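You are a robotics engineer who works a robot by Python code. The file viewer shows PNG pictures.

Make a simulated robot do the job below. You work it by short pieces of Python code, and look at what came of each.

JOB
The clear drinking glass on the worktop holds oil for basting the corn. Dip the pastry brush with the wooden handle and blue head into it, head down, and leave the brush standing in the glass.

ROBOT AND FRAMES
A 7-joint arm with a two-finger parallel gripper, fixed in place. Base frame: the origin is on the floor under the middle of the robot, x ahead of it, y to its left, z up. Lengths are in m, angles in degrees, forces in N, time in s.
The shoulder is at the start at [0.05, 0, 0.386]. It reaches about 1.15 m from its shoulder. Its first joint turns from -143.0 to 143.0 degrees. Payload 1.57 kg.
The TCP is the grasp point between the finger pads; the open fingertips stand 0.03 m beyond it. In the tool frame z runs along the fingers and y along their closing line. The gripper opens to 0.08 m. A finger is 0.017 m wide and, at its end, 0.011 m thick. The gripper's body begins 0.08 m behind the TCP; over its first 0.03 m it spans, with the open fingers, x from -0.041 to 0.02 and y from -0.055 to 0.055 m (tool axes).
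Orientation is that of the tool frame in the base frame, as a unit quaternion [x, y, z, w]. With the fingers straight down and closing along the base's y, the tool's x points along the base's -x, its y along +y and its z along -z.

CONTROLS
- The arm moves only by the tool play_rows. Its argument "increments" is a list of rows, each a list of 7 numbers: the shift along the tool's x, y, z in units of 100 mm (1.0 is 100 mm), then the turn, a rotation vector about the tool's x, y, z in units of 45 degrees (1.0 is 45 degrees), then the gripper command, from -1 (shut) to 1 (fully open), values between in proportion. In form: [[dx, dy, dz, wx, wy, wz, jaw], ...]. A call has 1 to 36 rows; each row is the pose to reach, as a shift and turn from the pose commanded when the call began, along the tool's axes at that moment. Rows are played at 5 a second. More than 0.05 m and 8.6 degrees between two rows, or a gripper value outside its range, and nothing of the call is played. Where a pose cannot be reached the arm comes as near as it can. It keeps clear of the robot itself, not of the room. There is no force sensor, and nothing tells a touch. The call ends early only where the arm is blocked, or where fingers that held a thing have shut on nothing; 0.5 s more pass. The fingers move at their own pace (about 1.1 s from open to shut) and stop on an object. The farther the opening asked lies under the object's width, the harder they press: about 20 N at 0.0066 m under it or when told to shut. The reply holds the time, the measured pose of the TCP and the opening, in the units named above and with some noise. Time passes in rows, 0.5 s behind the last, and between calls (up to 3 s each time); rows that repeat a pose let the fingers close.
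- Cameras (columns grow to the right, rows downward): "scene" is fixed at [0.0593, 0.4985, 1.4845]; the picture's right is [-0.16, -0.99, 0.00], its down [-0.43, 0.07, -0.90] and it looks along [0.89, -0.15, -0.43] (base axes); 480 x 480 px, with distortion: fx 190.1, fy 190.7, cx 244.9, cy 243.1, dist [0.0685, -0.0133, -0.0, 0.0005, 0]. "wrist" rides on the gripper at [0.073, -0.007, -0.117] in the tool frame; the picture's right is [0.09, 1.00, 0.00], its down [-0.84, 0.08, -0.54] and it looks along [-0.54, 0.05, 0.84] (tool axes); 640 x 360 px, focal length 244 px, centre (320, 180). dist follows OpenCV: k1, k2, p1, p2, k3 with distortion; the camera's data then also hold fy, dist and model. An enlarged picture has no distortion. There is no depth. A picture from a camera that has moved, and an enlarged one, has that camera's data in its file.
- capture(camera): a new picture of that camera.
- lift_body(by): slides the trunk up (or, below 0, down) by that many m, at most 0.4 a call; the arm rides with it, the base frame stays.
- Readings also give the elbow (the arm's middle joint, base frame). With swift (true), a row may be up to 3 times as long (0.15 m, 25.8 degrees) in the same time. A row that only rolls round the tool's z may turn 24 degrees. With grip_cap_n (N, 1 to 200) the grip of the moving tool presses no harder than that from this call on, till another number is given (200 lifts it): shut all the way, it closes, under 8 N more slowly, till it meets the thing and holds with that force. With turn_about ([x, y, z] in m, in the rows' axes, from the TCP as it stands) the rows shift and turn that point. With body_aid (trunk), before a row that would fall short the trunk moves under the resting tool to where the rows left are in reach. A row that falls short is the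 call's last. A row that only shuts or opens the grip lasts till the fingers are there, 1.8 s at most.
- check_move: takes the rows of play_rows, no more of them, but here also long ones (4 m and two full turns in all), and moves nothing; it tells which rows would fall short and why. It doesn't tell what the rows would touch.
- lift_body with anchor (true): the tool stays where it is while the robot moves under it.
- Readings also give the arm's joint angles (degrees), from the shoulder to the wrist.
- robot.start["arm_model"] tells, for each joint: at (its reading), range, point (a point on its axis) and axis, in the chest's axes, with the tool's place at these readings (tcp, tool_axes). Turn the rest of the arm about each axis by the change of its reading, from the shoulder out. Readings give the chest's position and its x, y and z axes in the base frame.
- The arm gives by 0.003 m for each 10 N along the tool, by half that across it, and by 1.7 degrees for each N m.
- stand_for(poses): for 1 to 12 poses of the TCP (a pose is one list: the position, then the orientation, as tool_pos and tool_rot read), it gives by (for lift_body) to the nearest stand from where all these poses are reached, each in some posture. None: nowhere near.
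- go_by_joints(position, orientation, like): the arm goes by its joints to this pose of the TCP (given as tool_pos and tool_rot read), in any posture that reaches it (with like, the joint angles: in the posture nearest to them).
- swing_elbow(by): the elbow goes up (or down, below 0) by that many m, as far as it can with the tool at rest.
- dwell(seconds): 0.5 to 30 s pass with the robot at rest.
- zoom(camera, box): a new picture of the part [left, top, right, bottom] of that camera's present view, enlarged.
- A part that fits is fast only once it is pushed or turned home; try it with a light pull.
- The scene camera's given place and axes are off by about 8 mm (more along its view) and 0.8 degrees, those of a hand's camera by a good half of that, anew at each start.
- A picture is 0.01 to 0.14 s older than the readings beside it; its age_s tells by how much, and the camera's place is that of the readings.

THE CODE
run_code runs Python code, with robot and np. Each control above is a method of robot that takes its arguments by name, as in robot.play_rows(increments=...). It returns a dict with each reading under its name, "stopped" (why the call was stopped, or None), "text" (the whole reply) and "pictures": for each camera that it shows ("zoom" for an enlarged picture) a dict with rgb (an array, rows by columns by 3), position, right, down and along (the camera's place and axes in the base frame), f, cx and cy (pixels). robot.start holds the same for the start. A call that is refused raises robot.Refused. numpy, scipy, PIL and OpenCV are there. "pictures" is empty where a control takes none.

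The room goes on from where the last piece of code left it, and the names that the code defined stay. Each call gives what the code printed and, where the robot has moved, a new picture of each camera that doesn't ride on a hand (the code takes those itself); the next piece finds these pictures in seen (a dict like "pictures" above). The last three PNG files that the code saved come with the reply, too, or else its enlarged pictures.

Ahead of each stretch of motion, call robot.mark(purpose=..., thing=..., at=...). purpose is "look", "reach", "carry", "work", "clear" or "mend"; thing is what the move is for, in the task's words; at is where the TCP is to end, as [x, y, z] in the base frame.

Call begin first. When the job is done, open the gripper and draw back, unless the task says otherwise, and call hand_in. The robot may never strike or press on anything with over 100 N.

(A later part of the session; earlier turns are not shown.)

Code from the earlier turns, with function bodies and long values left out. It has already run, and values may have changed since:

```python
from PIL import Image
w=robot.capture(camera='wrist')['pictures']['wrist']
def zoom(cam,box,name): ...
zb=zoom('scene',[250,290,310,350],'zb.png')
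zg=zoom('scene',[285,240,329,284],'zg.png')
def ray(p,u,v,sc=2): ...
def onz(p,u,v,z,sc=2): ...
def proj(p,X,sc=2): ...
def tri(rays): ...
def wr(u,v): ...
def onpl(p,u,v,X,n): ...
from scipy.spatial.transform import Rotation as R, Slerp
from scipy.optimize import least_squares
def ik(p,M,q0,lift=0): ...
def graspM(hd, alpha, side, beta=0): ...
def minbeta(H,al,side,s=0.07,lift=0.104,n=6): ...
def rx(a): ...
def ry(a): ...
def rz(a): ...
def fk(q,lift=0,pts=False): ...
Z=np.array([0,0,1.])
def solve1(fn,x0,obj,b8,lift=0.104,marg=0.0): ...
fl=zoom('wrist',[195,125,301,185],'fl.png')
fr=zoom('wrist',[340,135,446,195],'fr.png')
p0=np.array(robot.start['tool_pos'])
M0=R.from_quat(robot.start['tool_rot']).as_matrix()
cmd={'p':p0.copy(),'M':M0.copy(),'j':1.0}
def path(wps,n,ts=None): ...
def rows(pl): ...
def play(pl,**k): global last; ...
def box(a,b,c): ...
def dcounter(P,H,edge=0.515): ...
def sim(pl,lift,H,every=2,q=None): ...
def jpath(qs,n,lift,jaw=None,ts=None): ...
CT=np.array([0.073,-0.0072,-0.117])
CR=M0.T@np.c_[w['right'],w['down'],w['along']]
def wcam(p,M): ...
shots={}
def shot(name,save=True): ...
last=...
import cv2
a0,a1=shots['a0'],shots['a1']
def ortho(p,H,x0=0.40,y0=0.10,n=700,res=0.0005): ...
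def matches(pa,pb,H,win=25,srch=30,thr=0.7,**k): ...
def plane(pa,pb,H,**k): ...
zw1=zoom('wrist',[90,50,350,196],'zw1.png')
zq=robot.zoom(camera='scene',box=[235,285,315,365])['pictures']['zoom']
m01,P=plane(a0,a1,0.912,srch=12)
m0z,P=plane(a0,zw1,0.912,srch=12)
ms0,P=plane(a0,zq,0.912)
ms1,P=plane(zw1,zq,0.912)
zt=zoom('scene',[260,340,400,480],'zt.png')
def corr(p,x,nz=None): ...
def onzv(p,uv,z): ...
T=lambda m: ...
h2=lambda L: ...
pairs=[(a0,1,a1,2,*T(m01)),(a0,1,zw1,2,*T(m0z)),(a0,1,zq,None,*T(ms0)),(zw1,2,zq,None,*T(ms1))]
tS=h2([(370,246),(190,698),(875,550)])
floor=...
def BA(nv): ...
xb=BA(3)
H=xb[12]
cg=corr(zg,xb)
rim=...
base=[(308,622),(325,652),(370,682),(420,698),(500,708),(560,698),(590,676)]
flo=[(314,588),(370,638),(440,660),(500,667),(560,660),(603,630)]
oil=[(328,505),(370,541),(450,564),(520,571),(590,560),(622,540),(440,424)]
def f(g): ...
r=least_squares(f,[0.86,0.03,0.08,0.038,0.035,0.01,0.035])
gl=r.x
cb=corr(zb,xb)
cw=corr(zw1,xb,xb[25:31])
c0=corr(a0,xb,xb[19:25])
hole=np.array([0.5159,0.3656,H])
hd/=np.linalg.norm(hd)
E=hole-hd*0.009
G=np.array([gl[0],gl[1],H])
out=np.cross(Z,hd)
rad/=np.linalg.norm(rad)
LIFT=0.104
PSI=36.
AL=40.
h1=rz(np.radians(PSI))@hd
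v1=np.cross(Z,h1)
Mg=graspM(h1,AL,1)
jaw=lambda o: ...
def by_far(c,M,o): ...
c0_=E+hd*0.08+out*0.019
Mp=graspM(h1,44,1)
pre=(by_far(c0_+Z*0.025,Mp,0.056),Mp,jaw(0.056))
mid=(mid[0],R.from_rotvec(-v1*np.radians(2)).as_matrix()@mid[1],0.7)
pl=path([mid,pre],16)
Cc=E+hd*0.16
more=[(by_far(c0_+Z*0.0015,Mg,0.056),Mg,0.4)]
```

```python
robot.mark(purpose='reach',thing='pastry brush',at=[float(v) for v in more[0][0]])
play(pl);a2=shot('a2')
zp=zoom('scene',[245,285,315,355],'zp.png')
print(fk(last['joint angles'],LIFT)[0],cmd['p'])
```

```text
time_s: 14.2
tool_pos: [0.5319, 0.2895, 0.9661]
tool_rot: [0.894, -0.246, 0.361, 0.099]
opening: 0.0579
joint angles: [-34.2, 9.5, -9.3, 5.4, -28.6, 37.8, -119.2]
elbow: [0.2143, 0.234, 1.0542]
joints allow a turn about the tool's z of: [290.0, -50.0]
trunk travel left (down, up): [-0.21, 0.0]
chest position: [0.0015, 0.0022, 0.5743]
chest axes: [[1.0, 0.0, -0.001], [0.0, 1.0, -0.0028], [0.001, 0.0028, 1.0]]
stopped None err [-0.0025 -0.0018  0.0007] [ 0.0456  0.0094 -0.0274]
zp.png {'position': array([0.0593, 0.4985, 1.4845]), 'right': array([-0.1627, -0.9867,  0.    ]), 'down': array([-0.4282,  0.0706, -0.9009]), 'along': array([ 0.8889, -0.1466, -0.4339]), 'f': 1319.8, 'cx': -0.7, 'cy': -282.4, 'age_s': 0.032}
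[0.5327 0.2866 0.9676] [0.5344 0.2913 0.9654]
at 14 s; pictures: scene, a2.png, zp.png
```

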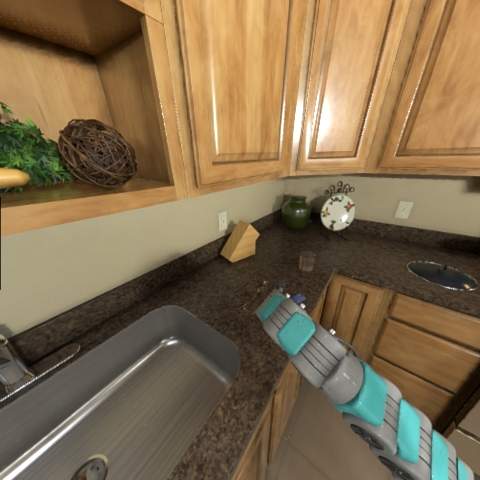

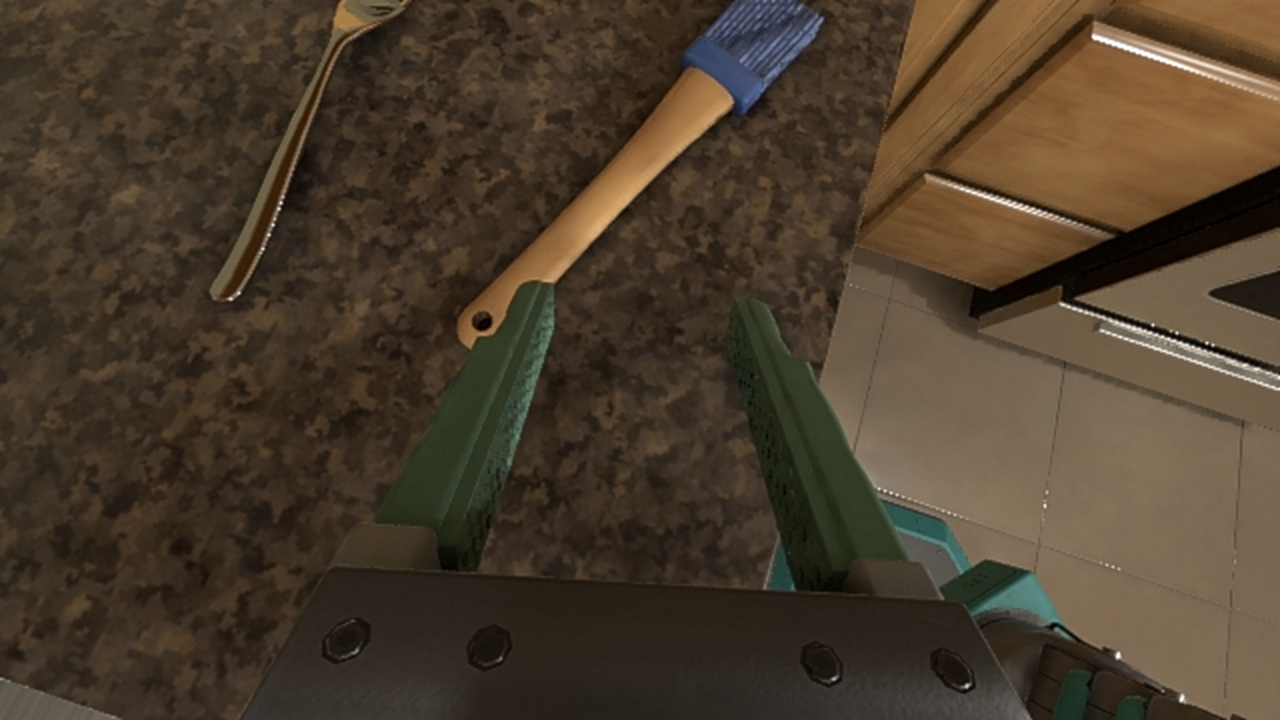

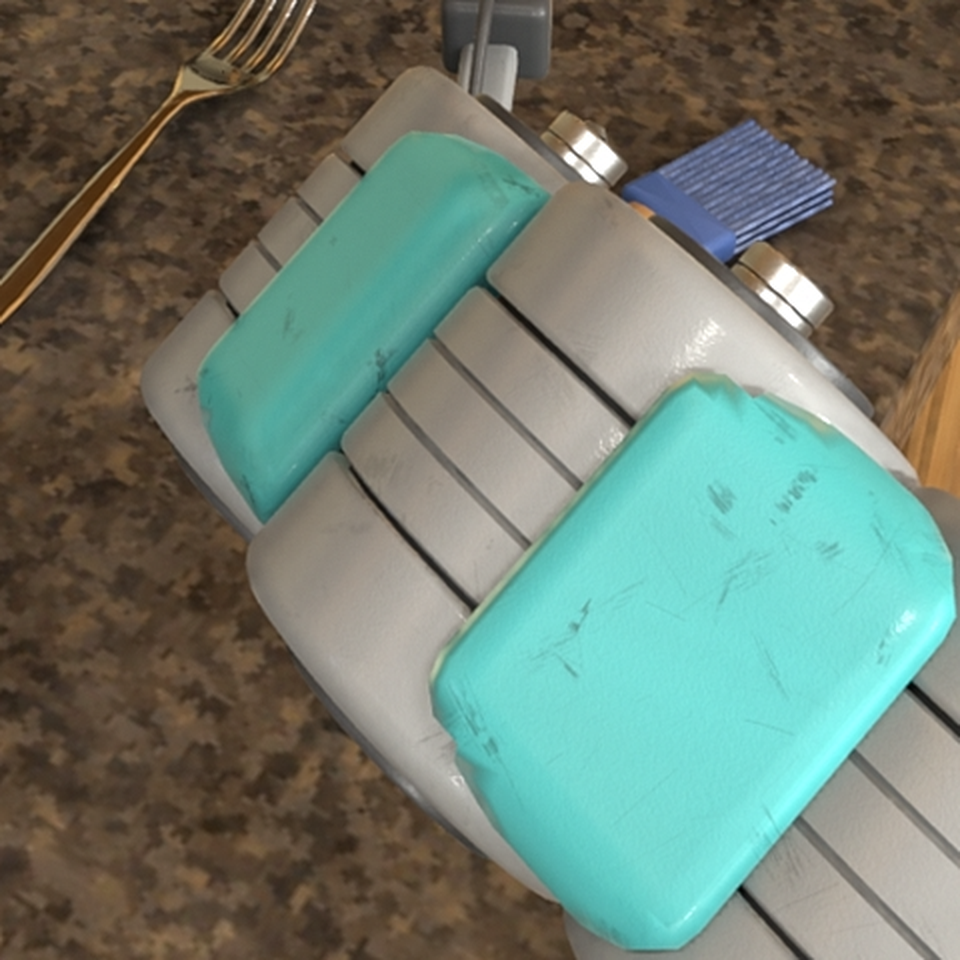

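```python
cmd['p']=cmd['p']+np.array([-0.002,-0.0018,0.0005])
m20,P=plane(a2,a0,H,srch=15);m21,P=plane(a2,zw1,H,srch=15);m2s,P=plane(a2,zq,H,srch=30)
pairs+=[(a2,3,a0,1,*T(m20)),(a2,3,zw1,2,*T(m21)),(a2,3,zq,None,*T(m2s))]
floor+=[(a2,3,zt,None,h2([(889,299)]),tS[2:])]
xb=BA(4);print(xb[13:].reshape(-1,6))
c2=corr(a2,xb,xb[31:37]);cb=corr(zb,xb);cw=corr(zw1,xb,xb[25:31])
print('hole',tri([ray(cw,311,644),ray(cb,184,634),ray(c2,482,321)]))
def overlay(c,z,pts,name,x0=0.41,y0=0.15,res=0.0003,n=800):
    I=ortho(c,z,x0,y0,n,res)[0].copy()
    for p in pts: cv2.circle(I,(int((p[0]-x0)/res),int((p[1]-y0)/res)),3,(255,0,0),-1)
    Image.fromarray(I[::-1]).save(name)
overlay(c2,H+0.005,[more[0][0]+Mg@np.array([sx*.0085,sy*.029,z]) for sx,z in((1,.03),(-1,.03),(-1,.02)) for sy in(1,-1)]+[E,Cc],'o.png')
```

```text
79 z pct [0.9109 0.911  0.9111 0.9112 0.9114] res 0.00015426643285703642
91 z pct [0.9094 0.9095 0.9095 0.9096 0.9099] res 0.00011245440842215514
167 z pct [0.9183 0.9192 0.9202 0.9232 0.9263] res 0.0006759126497435915
cost 40.76313169244361 x [-0.0031  0.0043 -0.0127  0.0067  0.0002 -0.0005  0.0013 -0.0025  0.0011
 -0.0011 -0.0041  0.0006  0.911 ] sd [0.0016 0.0017 0.0026 0.001  0.0022 0.0013 0.0006 0.0006 0.0016 0.0011
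 0.0009 0.0023 0.0013]
[[-0.     -0.     -0.      0.0001 -0.0001  0.    ]
 [ 0.0004 -0.0002  0.0002  0.0001 -0.0008  0.0003]
 [-0.0005  0.0001  0.0002 -0.0002  0.0006 -0.0004]
 [ 0.0002 -0.     -0.0004  0.      0.0002  0.0001]]
hole (array([0.5385, 0.3508, 0.9226]), [0.026066554954677395, 0.023164659178167114, 0.044891774796323974])
at 14 s; pictures: o.png
```

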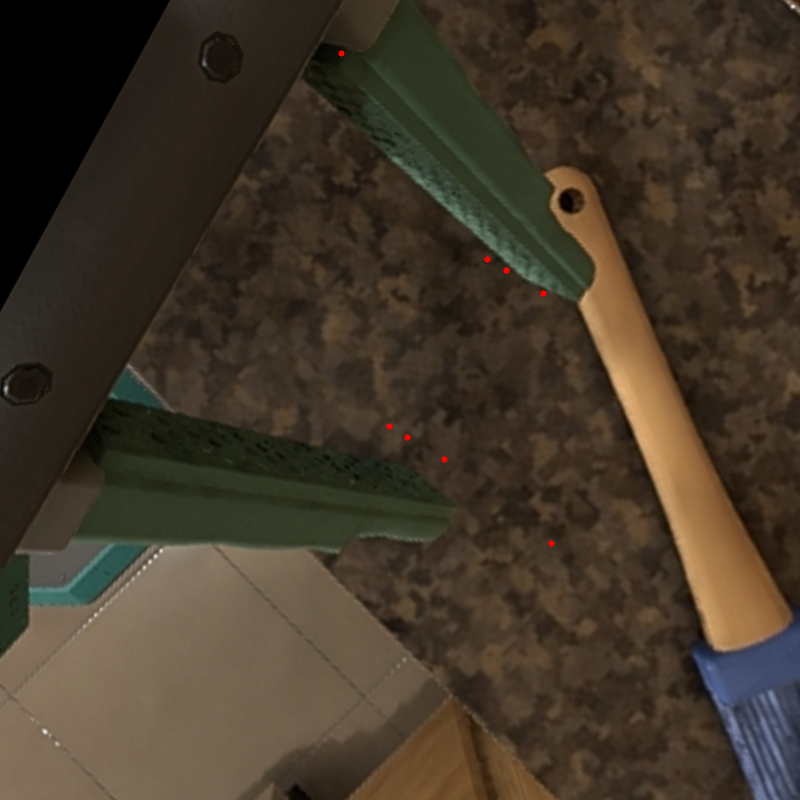

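```python
H=0.9112
a3=shot('a3',False);c3=corr(a3,xb,xb[31:37])
print('same now?',np.abs(a3['rgb'].astype(float)-a2['rgb']).mean())
print('hole',onz(c2,482,321,H+0.009),'old',onz(cw,311,644,H+0.009))
cp=corr(zp,xb)
print('tipR',tri([ray(c2,822,17),ray(cp,833,180)]),'tipL',onz(cp,752,123,H+0.010))
print('fork end',onz(c2,222,297,H+0.002),'old',onz(cw,110,272,H+0.002))
zg2=zoom('scene',[285,240,329,284],'zg2.png');print(np.abs(zg2['rgb'].astype(float)-zg['rgb']).mean())
Image.fromarray(np.hstack([ortho(c3,H+0.005,0.47,0.10)[0][::-1],ortho(corr(zq,xb),H+0.005,0.47,0.10)[0][::-1]])).save('o.png')
zz=zoom('scene',[200,180,400,380],'zz.png')
```

```text
same now? 3.643877314814815
hole [0.5803 0.3292 0.9202] old [0.5162 0.3663 0.9202]
tipR (array([0.643 , 0.1403, 0.922 ]), [0.00015125792652975347, 0.00015125792652973308]) tipL [0.6732 0.1537 0.9212]
fork end [0.6341 0.4135 0.9132] old [0.6337 0.4145 0.9132]
zg2.png {'position': array([0.0593, 0.4985, 1.4845]), 'right': array([-0.1627, -0.9867,  0.    ]), 'down': array([-0.4282,  0.0706, -0.9009]), 'along': array([ 0.8889, -0.1466, -0.4339]), 'f': 2092.8, 'cx': -436.5, 'cy': 33.5, 'age_s': 0.032}
2.7107667824074073
zz.png {'position': array([0.0593, 0.4985, 1.4845]), 'right': array([-0.1627, -0.9867,  0.    ]), 'down': array([-0.4282,  0.0706, -0.9009]), 'along': array([ 0.8889, -0.1466, -0.4339]), 'f': 469.3, 'cx': 111.0, 'cy': 153.7, 'age_s': 0.032}
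at 14 s; pictures: zg2.png, o.png, zz.png
```

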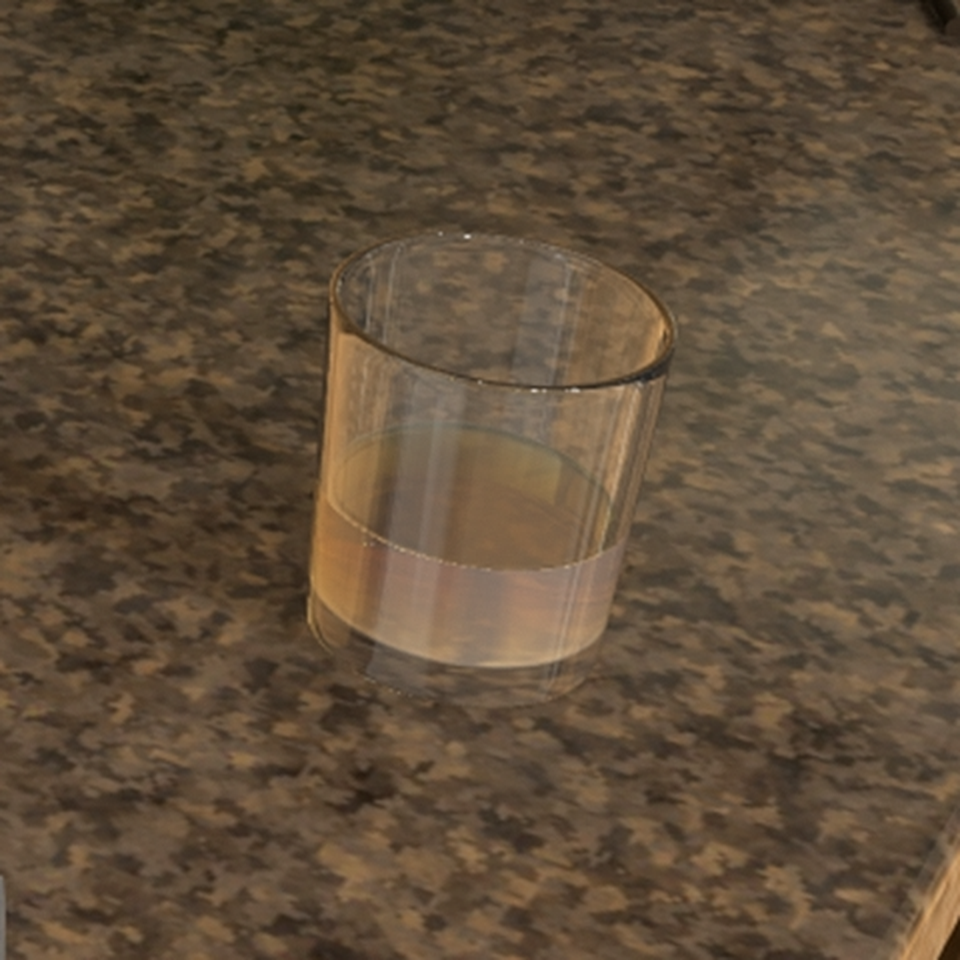

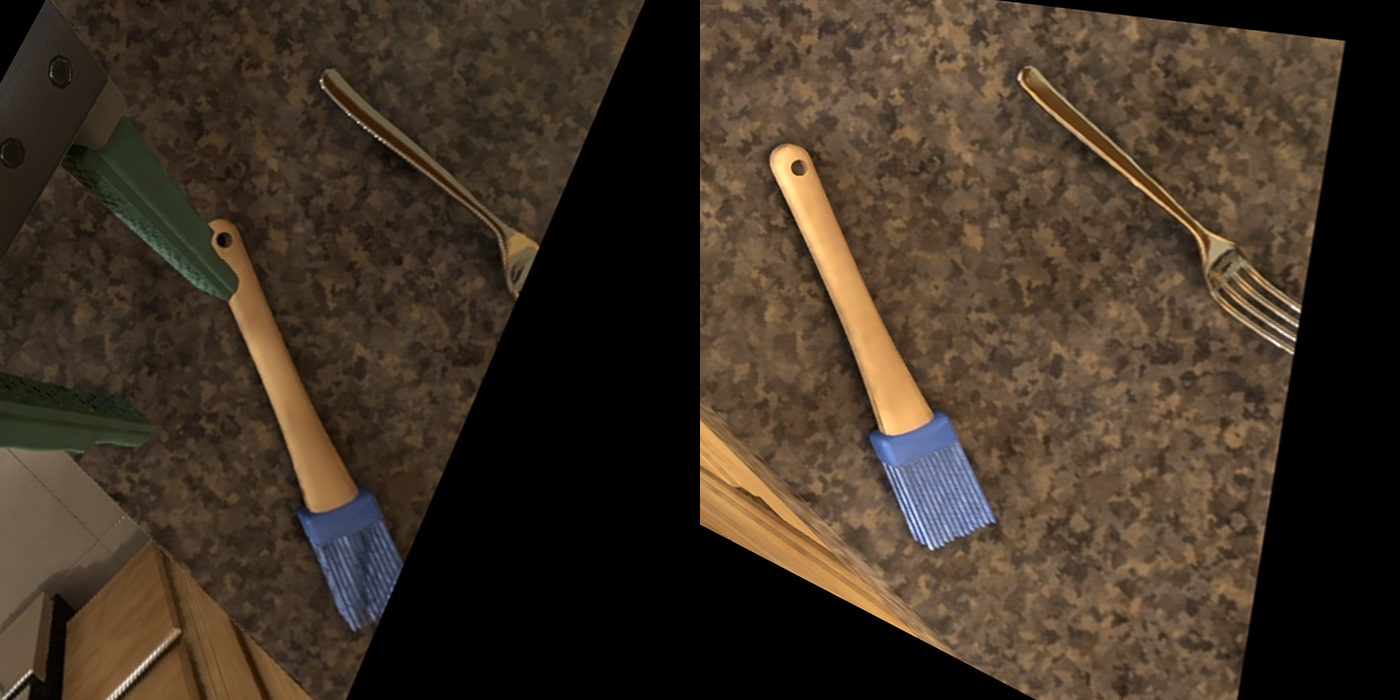

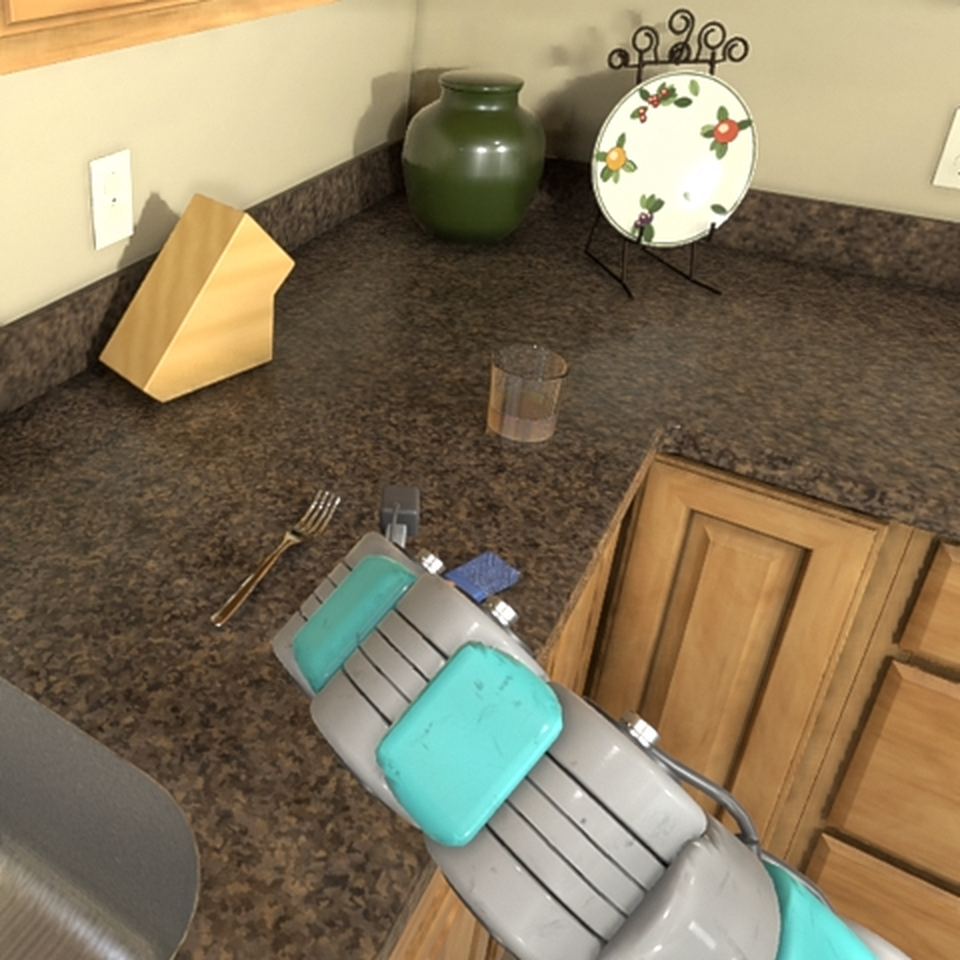

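```python
hole=np.array([0.5803,0.3292,H]);hd=np.array([0.658-0.5803,0.147-0.3292,0]);hd/=np.linalg.norm(hd);E=hole-hd*0.009;out=np.cross(Z,hd);Cc=E+hd*0.16
for dr in(0,0.04):
  for al in(35,38,40,42,45):
    def fn(psi):
        M=graspM(rz(np.radians(psi))@hd,al,1);return E+hd*0.085-out*dr+Z*0.006-M[:,2]*0.03,M
    x=solve1(fn,np.r_[-45,12,2,3,-40,35,-70,40],lambda x:x[7]**2/100,(0,90),marg=0.3)
    print(dr,al,None if x is None else x.round(1))
def plan(PSI,AL):
    h1=rz(np.radians(PSI))@hd;Mg=graspM(h1,AL,1)
    c0_=E+hd*0.08+out*0.019
    Mp=graspM(h1,AL+4,1)
    pl=path([(by_far(c0_+Z*0.018,Mp,0.058),Mp,0.4)],9)
    more=[(by_far(c0_+Z*0.0015,Mg,0.058),Mg,0.4)]
    for t in(1/3,2/3,1):
        ht=rz(np.radians(t*PSI))@hd;o=0.056-0.026*t
        more.append((by_far(Cc-ht*0.08+np.cross(Z,ht)*0.009+Z*0.0015,Mg,o),Mg,jaw(o)))
    return pl,more,h1,Mg
for PSI in(26,28,30,32):
    pl,more,h1,Mg=plan(PSI,40)
    print(PSI,robot.check_move(increments=rows(pl+more))['text'])
    q=sim(pl+more,LIFT,H,every=3)
```

```text
0 35 [ -48.4   12.9    1.9    1.6  -41.2   38.7 -131.7   39.5]
0 38 [ -51.6   13.4    2.4    1.6  -47.    38.7 -127.9   34.9]
0 40 [ -53.6   13.6    2.8    1.6  -50.6   38.7 -125.8   32.3]
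0 42 [ -55.5   14.     3.2    1.6  -54.2   38.7 -123.9   29.9]
0 45 [ -58.4   14.5    3.9    1.5  -59.4   38.7 -121.7   26.8]
0.04 35 [ -50.3   10.7    1.7    4.7  -42.7   38.7 -121.7   33. ]
0.04 38 [ -52.8   10.9    2.     4.9  -47.4   38.7 -118.1   29.4]
0.04 40 [ -54.3   11.1    2.2    5.1  -50.2   38.7 -115.9   27.4]
0.04 42 [ -55.7   11.2    2.4    5.3  -52.9   38.7 -113.9   25.5]
0.04 45 [ -57.4   11.5    2.6    5.7  -56.7   38.7 -111.2   23.1]
26 would fall short: row 7, 8, 9, 10, 11 (row 7: joint 6 at its end (1 is at the shoulder); short by 0.01 m and 1.0 degrees; another posture of the arm reaches the last pose; with body_aid the robot looks for a place from which the rows are in reach)
0 [0.534 0.289 0.966] [ -34.   10.   -9.    5.  -29.   38. -119.] 0.0 0.0 hand 0.027 arm 0.106
3 [0.558 0.277 0.962] [ -37.   12.   -7.    4.  -36.   39. -120.] 0.0 0.0 hand 0.023 arm 0.102
6 [0.588 0.263 0.958] [ -57.   14.    3.    1.  -59.   39. -124.] 1.4 1.0 hand 0.019 arm 0.096
9 [0.597 0.258 0.941] [ -54.   14.    3.    2.  -53.   39. -122.] 2.5 1.8 hand 0.001 arm 0.085
12 [0.565 0.247 0.941] [ -56.   11.    4.    4.  -54.   39. -117.] 0.0 0.0 hand 0.001 arm 0.089
28 would fall short: row 10 (row 10: joint 6 at its end (1 is at the shoulder); short by 0.012 m and 3.0 degrees; another posture of the arm reaches the last pose; with body_aid the robot looks for a place from which the rows are in reach)
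0 [0.534 0.289 0.966] [ -34.   10.   -9.    5.  -29.   38. -119.] 0.0 0.0 hand 0.027 arm 0.106
3 [0.559 0.277 0.962] [ -32.   11.   -9.    3.  -31.   39. -120.] 0.0 0.0 hand 0.023 arm 0.102
6 [0.589 0.262 0.958] [ -57.   14.    3.    1.  -58.   39. -125.] 0.2 0.1 hand 0.019 arm 0.098
9 [0.597 0.257 0.941] [ -53.   14.    3.    2.  -52.   39. -124.] 1.3 0.9 hand 0.001 arm 0.087
12 [0.564 0.244 0.941] [ -55.   11.    3.    6.  -52.   38. -116.] 0.0 0.0 hand 0.001 arm 0.089
30 every row is in reach
0 [0.534 0.289 0.966] [ -34.   10.   -9.    5.  -29.   38. -119.] 0.0 0.0 hand 0.027 arm 0.106
3 [0.559 0.276 0.962] [ -32.   11.   -9.    4.  -31.   38. -120.] 0.0 0.0 hand 0.023 arm 0.102
6 [0.589 0.261 0.958] [ -36.   13.   -6.    2.  -39.   39. -122.] 0.0 0.0 hand 0.019 arm 0.098
9 [0.598 0.256 0.941] [ -52.   14.    3.    1.  -51.   39. -125.] 0.0 0.0 hand 0.001 arm 0.089
12 [0.562 0.241 0.941] [ -54.   10.    3.    7.  -50.   37. -116.] 0.0 0.0 hand 0.001 arm 0.089
32 every row is in reach
0 [0.534 0.289 0.966] [ -34.   10.   -9.    5.  -29.   38. -119.] 0.0 0.0 hand 0.027 arm 0.106
3 [0.559 0.276 0.962] [ -33.   11.   -9.    4.  -30.   38. -120.] 0.0 0.0 hand 0.023 arm 0.102
6 [0.589 0.26  0.958] [ -31.   12.   -8.    3.  -33.   38. -122.] 0.0 0.0 hand 0.019 arm 0.098
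9 [0.599 0.255 0.941] [ -31.   13.   -7.    2.  -32.   39. -123.] 0.0 0.0 hand 0.001 arm 0.089
12 [0.56  0.238 0.941] [ -33.    9.   -6.    7.  -29.   36. -118.] 0.0 0.0 hand 0.001 arm 0.089
at 14 s; pictures: scene
```

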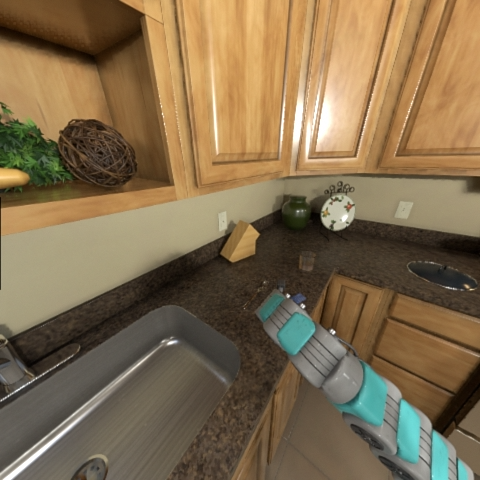

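```python
PSI=33;pl,more,h1,Mg=plan(PSI,40)
ck=robot.check_move(increments=rows(pl+more))['text'];print(ck)
assert 'every row' in ck
robot.mark(purpose='reach',thing='pastry brush',at=[float(v) for v in more[0][0]])
play(pl);a4=shot('a4');c4=corr(a4,xb)
overlay(c4,H+0.005,[more[0][0]+Mg@np.array([sx*.0085,sy*.029,z]) for sx,z in((1,.03),(-1,.03),(-1,.02)) for sy in(1,-1)]+[E,Cc],'o.png',0.49,0.12)
m42,P=plane(a4,a2,H,srch=12,x0=0.47);m40,P=plane(a4,a0,H,srch=12);m4s,P=plane(a4,zq,H,srch=30,x0=0.47)
```

```text
every row is in reach
time_s: 16.3
tool_pos: [0.5984, 0.256, 0.9567]
tool_rot: [0.888, -0.27, 0.356, 0.11]
opening: 0.0579
joint angles: [-29.9, 12.0, -7.9, 2.9, -32.4, 38.0, -123.2]
elbow: [0.2731, 0.2287, 1.0393]
joints allow a turn about the tool's z of: [290.0, -50.0]
trunk travel left (down, up): [-0.21, 0.0]
chest position: [0.0017, 0.0021, 0.5743]
chest axes: [[1.0, 0.0, -0.0014], [0.0, 1.0, -0.0027], [0.0014, 0.0027, 1.0]]
stopped None err [0.0012 0.0005 0.    ] [-0.0068  0.3103  0.0076]
175 z pct [0.9106 0.9109 0.9112 0.9115 0.9127] res 0.00018360959066813238
25 z pct [0.9105 0.9107 0.9108 0.9109 0.9112] res 0.00010354854730917894
180 z pct [0.9152 0.917  0.9178 0.9191 0.9204] res 0.0005564672026741736
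at 16 s; pictures: scene, a4.png, o.png
```

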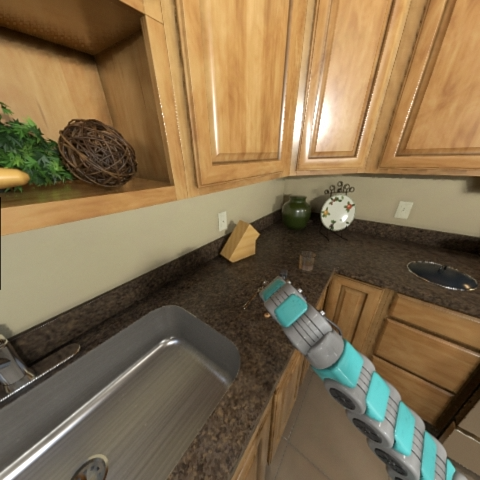

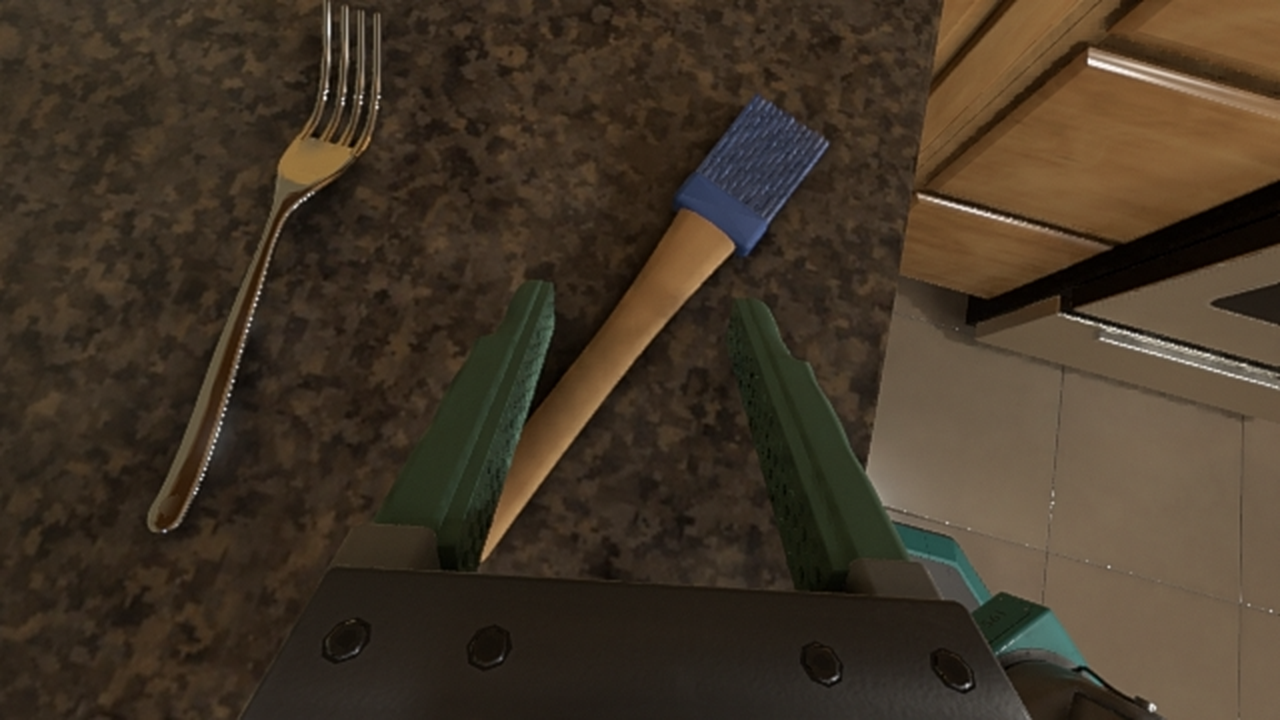

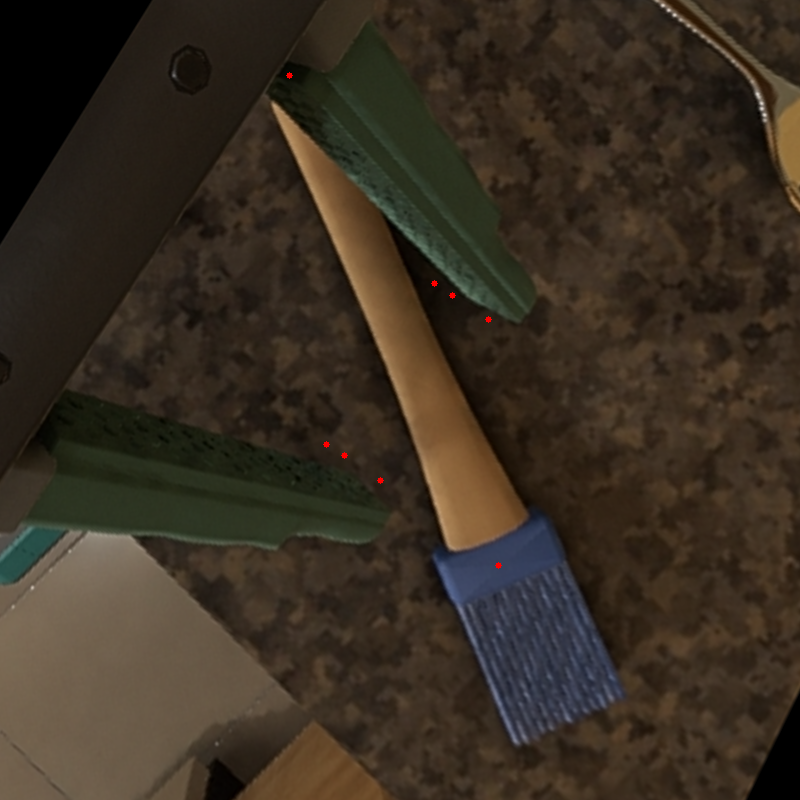

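```python
H=0.911;E[2]=H;Cc[2]=H;zc_=0.0012
c0_=E+hd*0.079+out*0.019
pl=path([(by_far(c0_+Z*zc_,Mg,0.058),Mg,0.4)],5)
n=13
for k in range(1,n+1):
    s=0.5-0.5*np.cos(np.pi*k/n);t=-7+(PSI-2+7)*s
    ht=rz(np.radians(t))@hd;o=0.058-0.028*s
    pl.append((by_far(Cc-ht*(0.082-0.002*s)+np.cross(Z,ht)*0.009+Z*zc_,Mg,o),Mg,jaw(o-0.002)))
ck=robot.check_move(increments=rows(pl))['text'];print(ck)
assert 'every row' in ck
robot.mark(purpose='reach',thing='pastry brush',at=[float(v) for v in pl[-1][0]])
play(pl);a5=shot('a5');c5=corr(a5,xb)
o=last['opening']
overlay(c5,H+0.005,[np.array(last['tool_pos'])+Mg@np.array([sx*.0085,sy*o/2,z]) for sx,z in((1,.03),(-1,.03)) for sy in(1,-1)]+[Cc,Cc+h1*0.045],'o.png',0.47,0.10)
z5=zoom('wrist',[230,110,410,211],'z5.png')
```

```text
every row is in reach
time_s: 20.3
tool_pos: [0.5633, 0.2402, 0.943]
tool_rot: [0.898, -0.274, 0.329, 0.097]
opening: 0.0288
joint angles: [-32.2, 8.7, -6.6, 7.6, -27.4, 35.9, -118.6]
elbow: [0.2357, 0.2033, 1.0611]
joints allow a turn about the tool's z of: [290.0, -50.0]
trunk travel left (down, up): [-0.21, 0.0]
chest position: [0.0016, 0.002, 0.5743]
chest axes: [[1.0, 0.0002, -0.0013], [-0.0002, 1.0, -0.0024], [0.0013, 0.0024, 1.0]]
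stopped None err [0.0023 0.001  0.0024] [ 0.2134 -0.3077  0.0947]
z5.png {'position': array([0.5494, 0.2567, 1.0801]), 'right': array([-0.4931, -0.8685,  0.0503]), 'down': array([-0.8659,  0.4844, -0.1245]), 'along': array([ 0.0838, -0.105 , -0.9909]), 'f': 868.1, 'cx': 320.0, 'cy': 249.3, 'age_s': 0.027}
at 20 s; pictures: scene, a5.png, o.png, z5.png
```

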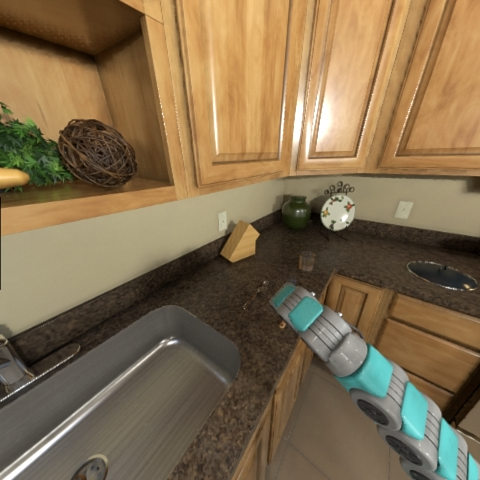

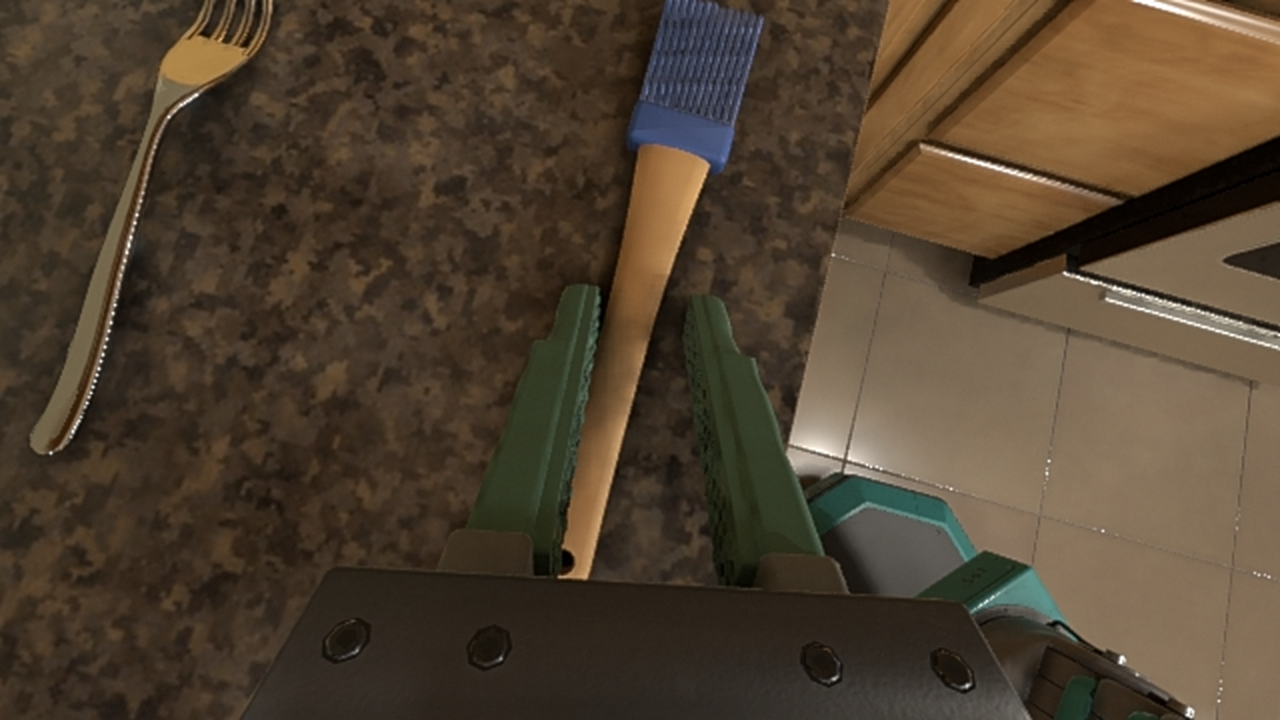

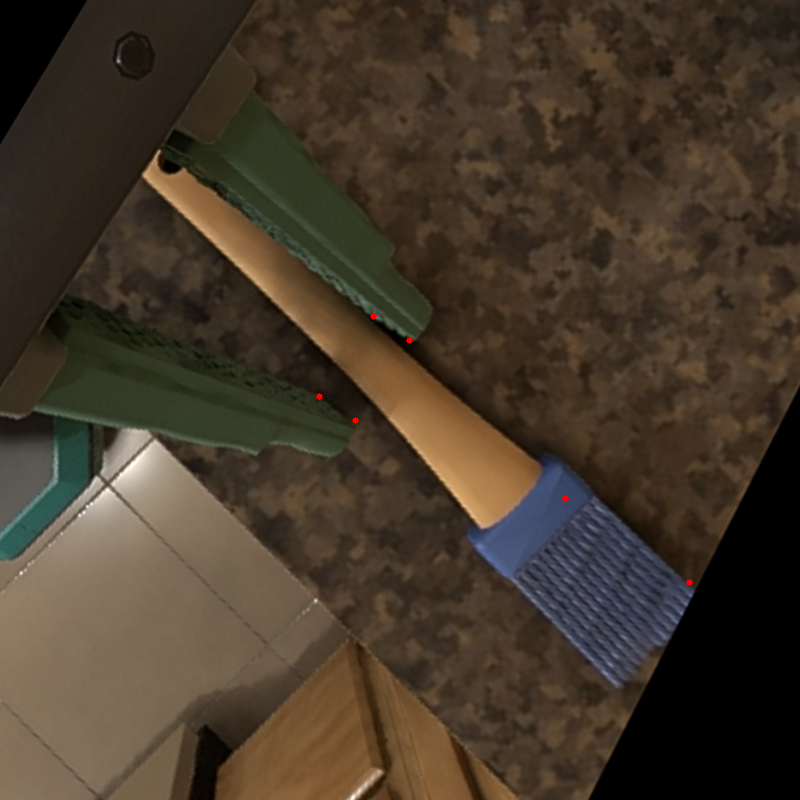

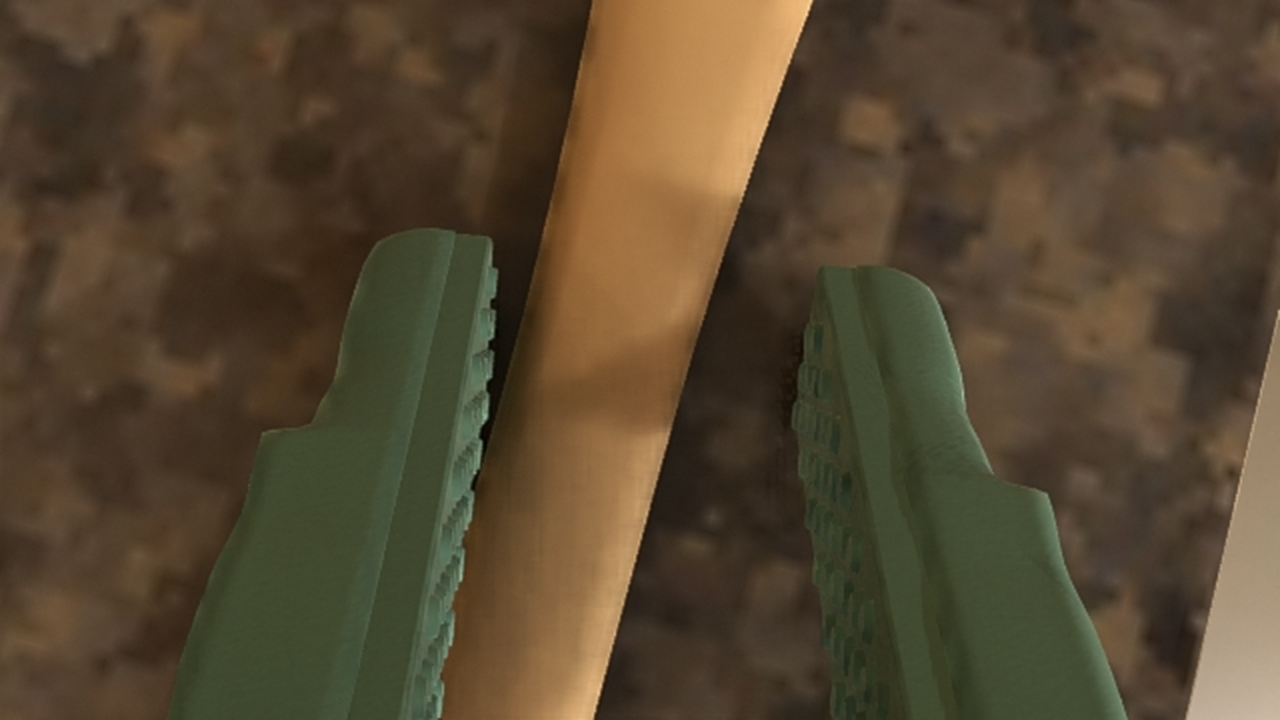

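```python
f5=zoom('wrist',[267,125,373,185],'f5.png')
m54,P=plane(a5,a4,H,srch=12,x0=0.47);m52,P=plane(a5,a2,H,srch=12,x0=0.47);m50,P=plane(a5,a0,H,srch=12);m5s,P=plane(a5,zq,H,srch=30,x0=0.47)
pairs+=[(a4,4,a2,3,*T(m42)),(a4,4,a0,1,*T(m40)),(a4,4,zq,None,*T(m4s)),(a5,5,a4,4,*T(m54)),(a5,5,a2,3,*T(m52)),(a5,5,zq,None,*T(m5s))]
xb=BA(6);print(xb[13:].reshape(-1,6))
c5=corr(a5,xb,xb[43:49])
A=onz(c5,566,560,H+0.009);B=onz(c5,715,7,H+0.010);print(A,B,np.degrees(np.arctan2(*(B-A)[1::-1])),np.degrees(np.arctan2(h1[1],h1[0])))
print(robot.capture(camera='wrist')['text'])
```

```text
f5.png {'position': array([0.5494, 0.2567, 1.0801]), 'right': array([-0.4931, -0.8685,  0.0503]), 'down': array([-0.8659,  0.4844, -0.1245]), 'along': array([ 0.0838, -0.105 , -0.9909]), 'f': 1464.9, 'cx': 320.0, 'cy': 330.0, 'age_s': 0.027}
117 z pct [0.9079 0.9114 0.9126 0.9142 0.9153] res 0.0004884583232715484
133 z pct [0.9134 0.9148 0.9156 0.9163 0.9168] res 0.00015689482424420837
72 z pct [0.91   0.9103 0.9105 0.9107 0.911 ] res 0.000690780859245212
167 z pct [0.9187 0.9189 0.9196 0.9205 0.9216] res 0.00039897788016454803
cost 77.04182458569392 x [-0.0026  0.0049 -0.0118  0.0066 -0.0006 -0.0008  0.0011 -0.0027  0.0018
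 -0.001  -0.0039  0.0004  0.9107] sd [0.0015 0.0015 0.0023 0.0008 0.0019 0.0011 0.0005 0.0005 0.0014 0.0009
 0.0008 0.0021 0.0011]
[[-0.     -0.     -0.      0.0001 -0.      0.    ]
 [ 0.0003 -0.0002  0.0001  0.0001 -0.0011  0.    ]
 [-0.0006  0.0001  0.0002 -0.0002  0.0003 -0.0007]
 [ 0.0001  0.0003 -0.0006 -0.0001 -0.0002 -0.0003]
 [ 0.0003  0.0003 -0.0006  0.0001 -0.0002 -0.0002]
 [-0.0001 -0.0008  0.001   0.0003  0.001   0.0012]]
[0.5231 0.2883 0.92  ] [0.6635 0.1511 0.921 ] -44.31525358084873 -33.90396065604933
taken
at 20 s; pictures: f5.png
```

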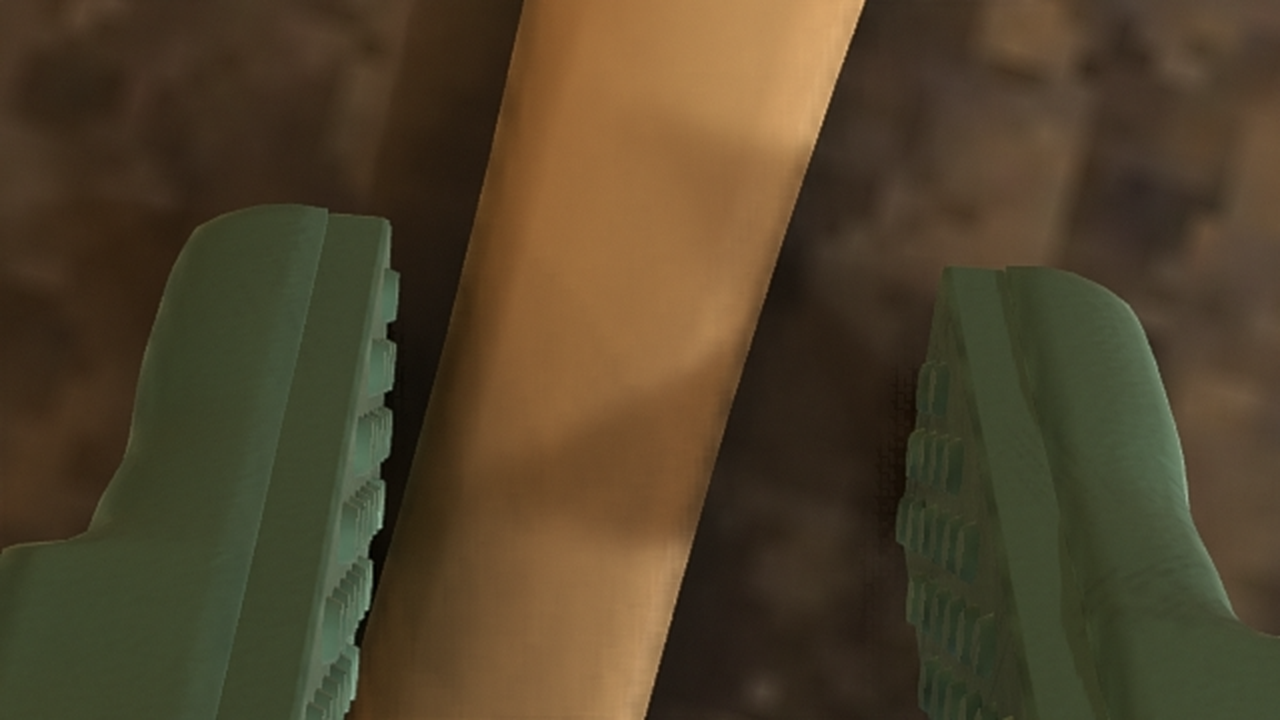

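```python
import inspect
M5=R.from_quat(a5['read']['tool_rot']).as_matrix()
def toolcam(p,x):
    q=dict(p);q['position']=CT+CR@x[6:9];q['right'],q['down'],q['along']=(CR@R.from_rotvec(x[9:12]).as_matrix()).T;return q
CT=np.mean([R.from_quat(s['read']['tool_rot']).as_matrix().T@(s['position']-s['read']['tool_pos']) for s in shots.values()],0)
CR=R.from_matrix([R.from_quat(s['read']['tool_rot']).as_matrix().T@np.c_[s['right'],s['down'],s['along']] for s in shots.values()]).mean().as_matrix();print(CT)
def BA(nv):
    def f(x):
        nz=x[13:-2].reshape(-1,6);C=lambda p,i:corr(p,x,None if i is None else nz[i])
        r=[x[0:3]/[.005,.005,.009],x[3:6]/.008,x[6:9]/[.003,.003,.005],x[9:12]/.0045,(nz/([.0005]*3+[.001]*3)).ravel()]
        for pa,i,pb,j,u,v in pairs:
            d=(onzv(C(pa,i),u,x[12])-onzv(C(pb,j),v,x[12]))[:,:2].ravel()/0.0004
            r.append(np.arcsinh(d)*min(1,np.sqrt(20/len(u))))
        for pa,i,pb,j,u,v in floor: r.append((onzv(C(pa,i),u,0)-onzv(C(pb,j),v,0))[:,:2].ravel()/0.004)
        for p,sy,o,uv in((fl,-1,.0801,[(780,178),(793,445)]),(fr,1,.0801,[(528,183),(463,440)]),(f5,-1,.0288,[(390,218)]),(f5,1,.0288,[(946,266)])):
            r.append((np.array([proj(toolcam(p,x),np.array([sx*(0.0083+x[-2]),sy*(o/2+x[-1]),0.03])) for sx in(1,-1)[:len(uv)]])-uv).ravel()/4)
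        return np.concatenate(r)
    x0=np.zeros(15+6*nv);x0[12]=0.913
    r=least_squares(f,x0,x_scale=0.001);sd=np.sqrt(np.diag(np.linalg.inv(r.jac.T@r.jac)))
    print('cost',r.cost,'x',r.x[:13],r.x[-2:],'sd',sd[:13]);return r.x
xb=BA(6)
assert xb[12]>0.9125
tipc=cmd['p']+Mg@np.array([-0.0085,0,0.03])-np.cross(Z,h1)*0.002+Z*0.003
h2_=rz(np.radians(-4))@h1;Mg2=graspM(h2_,40,1)
pg=tipc-Mg2@np.array([-0.0085,0,0.03])
pl=path([(pg,Mg2,jaw(0.022))],4)+[(pg,Mg2,-1.0)]*2
ck=robot.check_move(increments=rows(pl))['text'];print(ck)
assert 'every row' in ck
robot.mark(purpose='reach',thing='pastry brush',at=[float(v) for v in pg])
play(pl);a6=shot('a6');z6=zoom('wrist',[230,110,410,211],'z6.png')
```

```text
[ 0.0729 -0.0071 -0.117 ]
cost 75.01056039202957 x [-0.004   0.0027 -0.0152  0.0067 -0.0012 -0.0014  0.0002 -0.0022 -0.0007
 -0.0011 -0.0038 -0.0004  0.9126] [-0.0001  0.0007] sd [0.0012 0.0012 0.0019 0.0008 0.0016 0.0009 0.0002 0.0002 0.001  0.0008
 0.0008 0.0016 0.0009]
every row is in reach
time_s: 22.2
tool_pos: [0.5618, 0.2387, 0.944]
tool_rot: [0.889, -0.306, 0.323, 0.11]
opening: 0.0156
joint angles: [-31.2, 9.7, -7.3, 6.0, -28.6, 37.8, -117.0]
elbow: [0.2454, 0.2118, 1.0561]
joints allow a turn about the tool's z of: [290.0, -50.0]
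trunk travel left (down, up): [-0.21, 0.0]
chest position: [0.0014, 0.002, 0.5744]
chest axes: [[1.0, 0.0, -0.0009], [0.0, 1.0, -0.0024], [0.0009, 0.0024, 1.0]]
stopped None err [0.0013 0.0005 0.0004] [ 0.1599  0.0099 -0.04  ]
z6.png {'position': array([0.5507, 0.2547, 1.0821]), 'right': array([-0.5578, -0.8281,  0.0568]), 'down': array([-0.8272,  0.549 , -0.1204]), 'along': array([ 0.0685, -0.114 , -0.9911]), 'f': 868.1, 'cx': 320.0, 'cy': 249.3, 'age_s': 0.028}
at 22 s; pictures: scene, a6.png, z6.png
```

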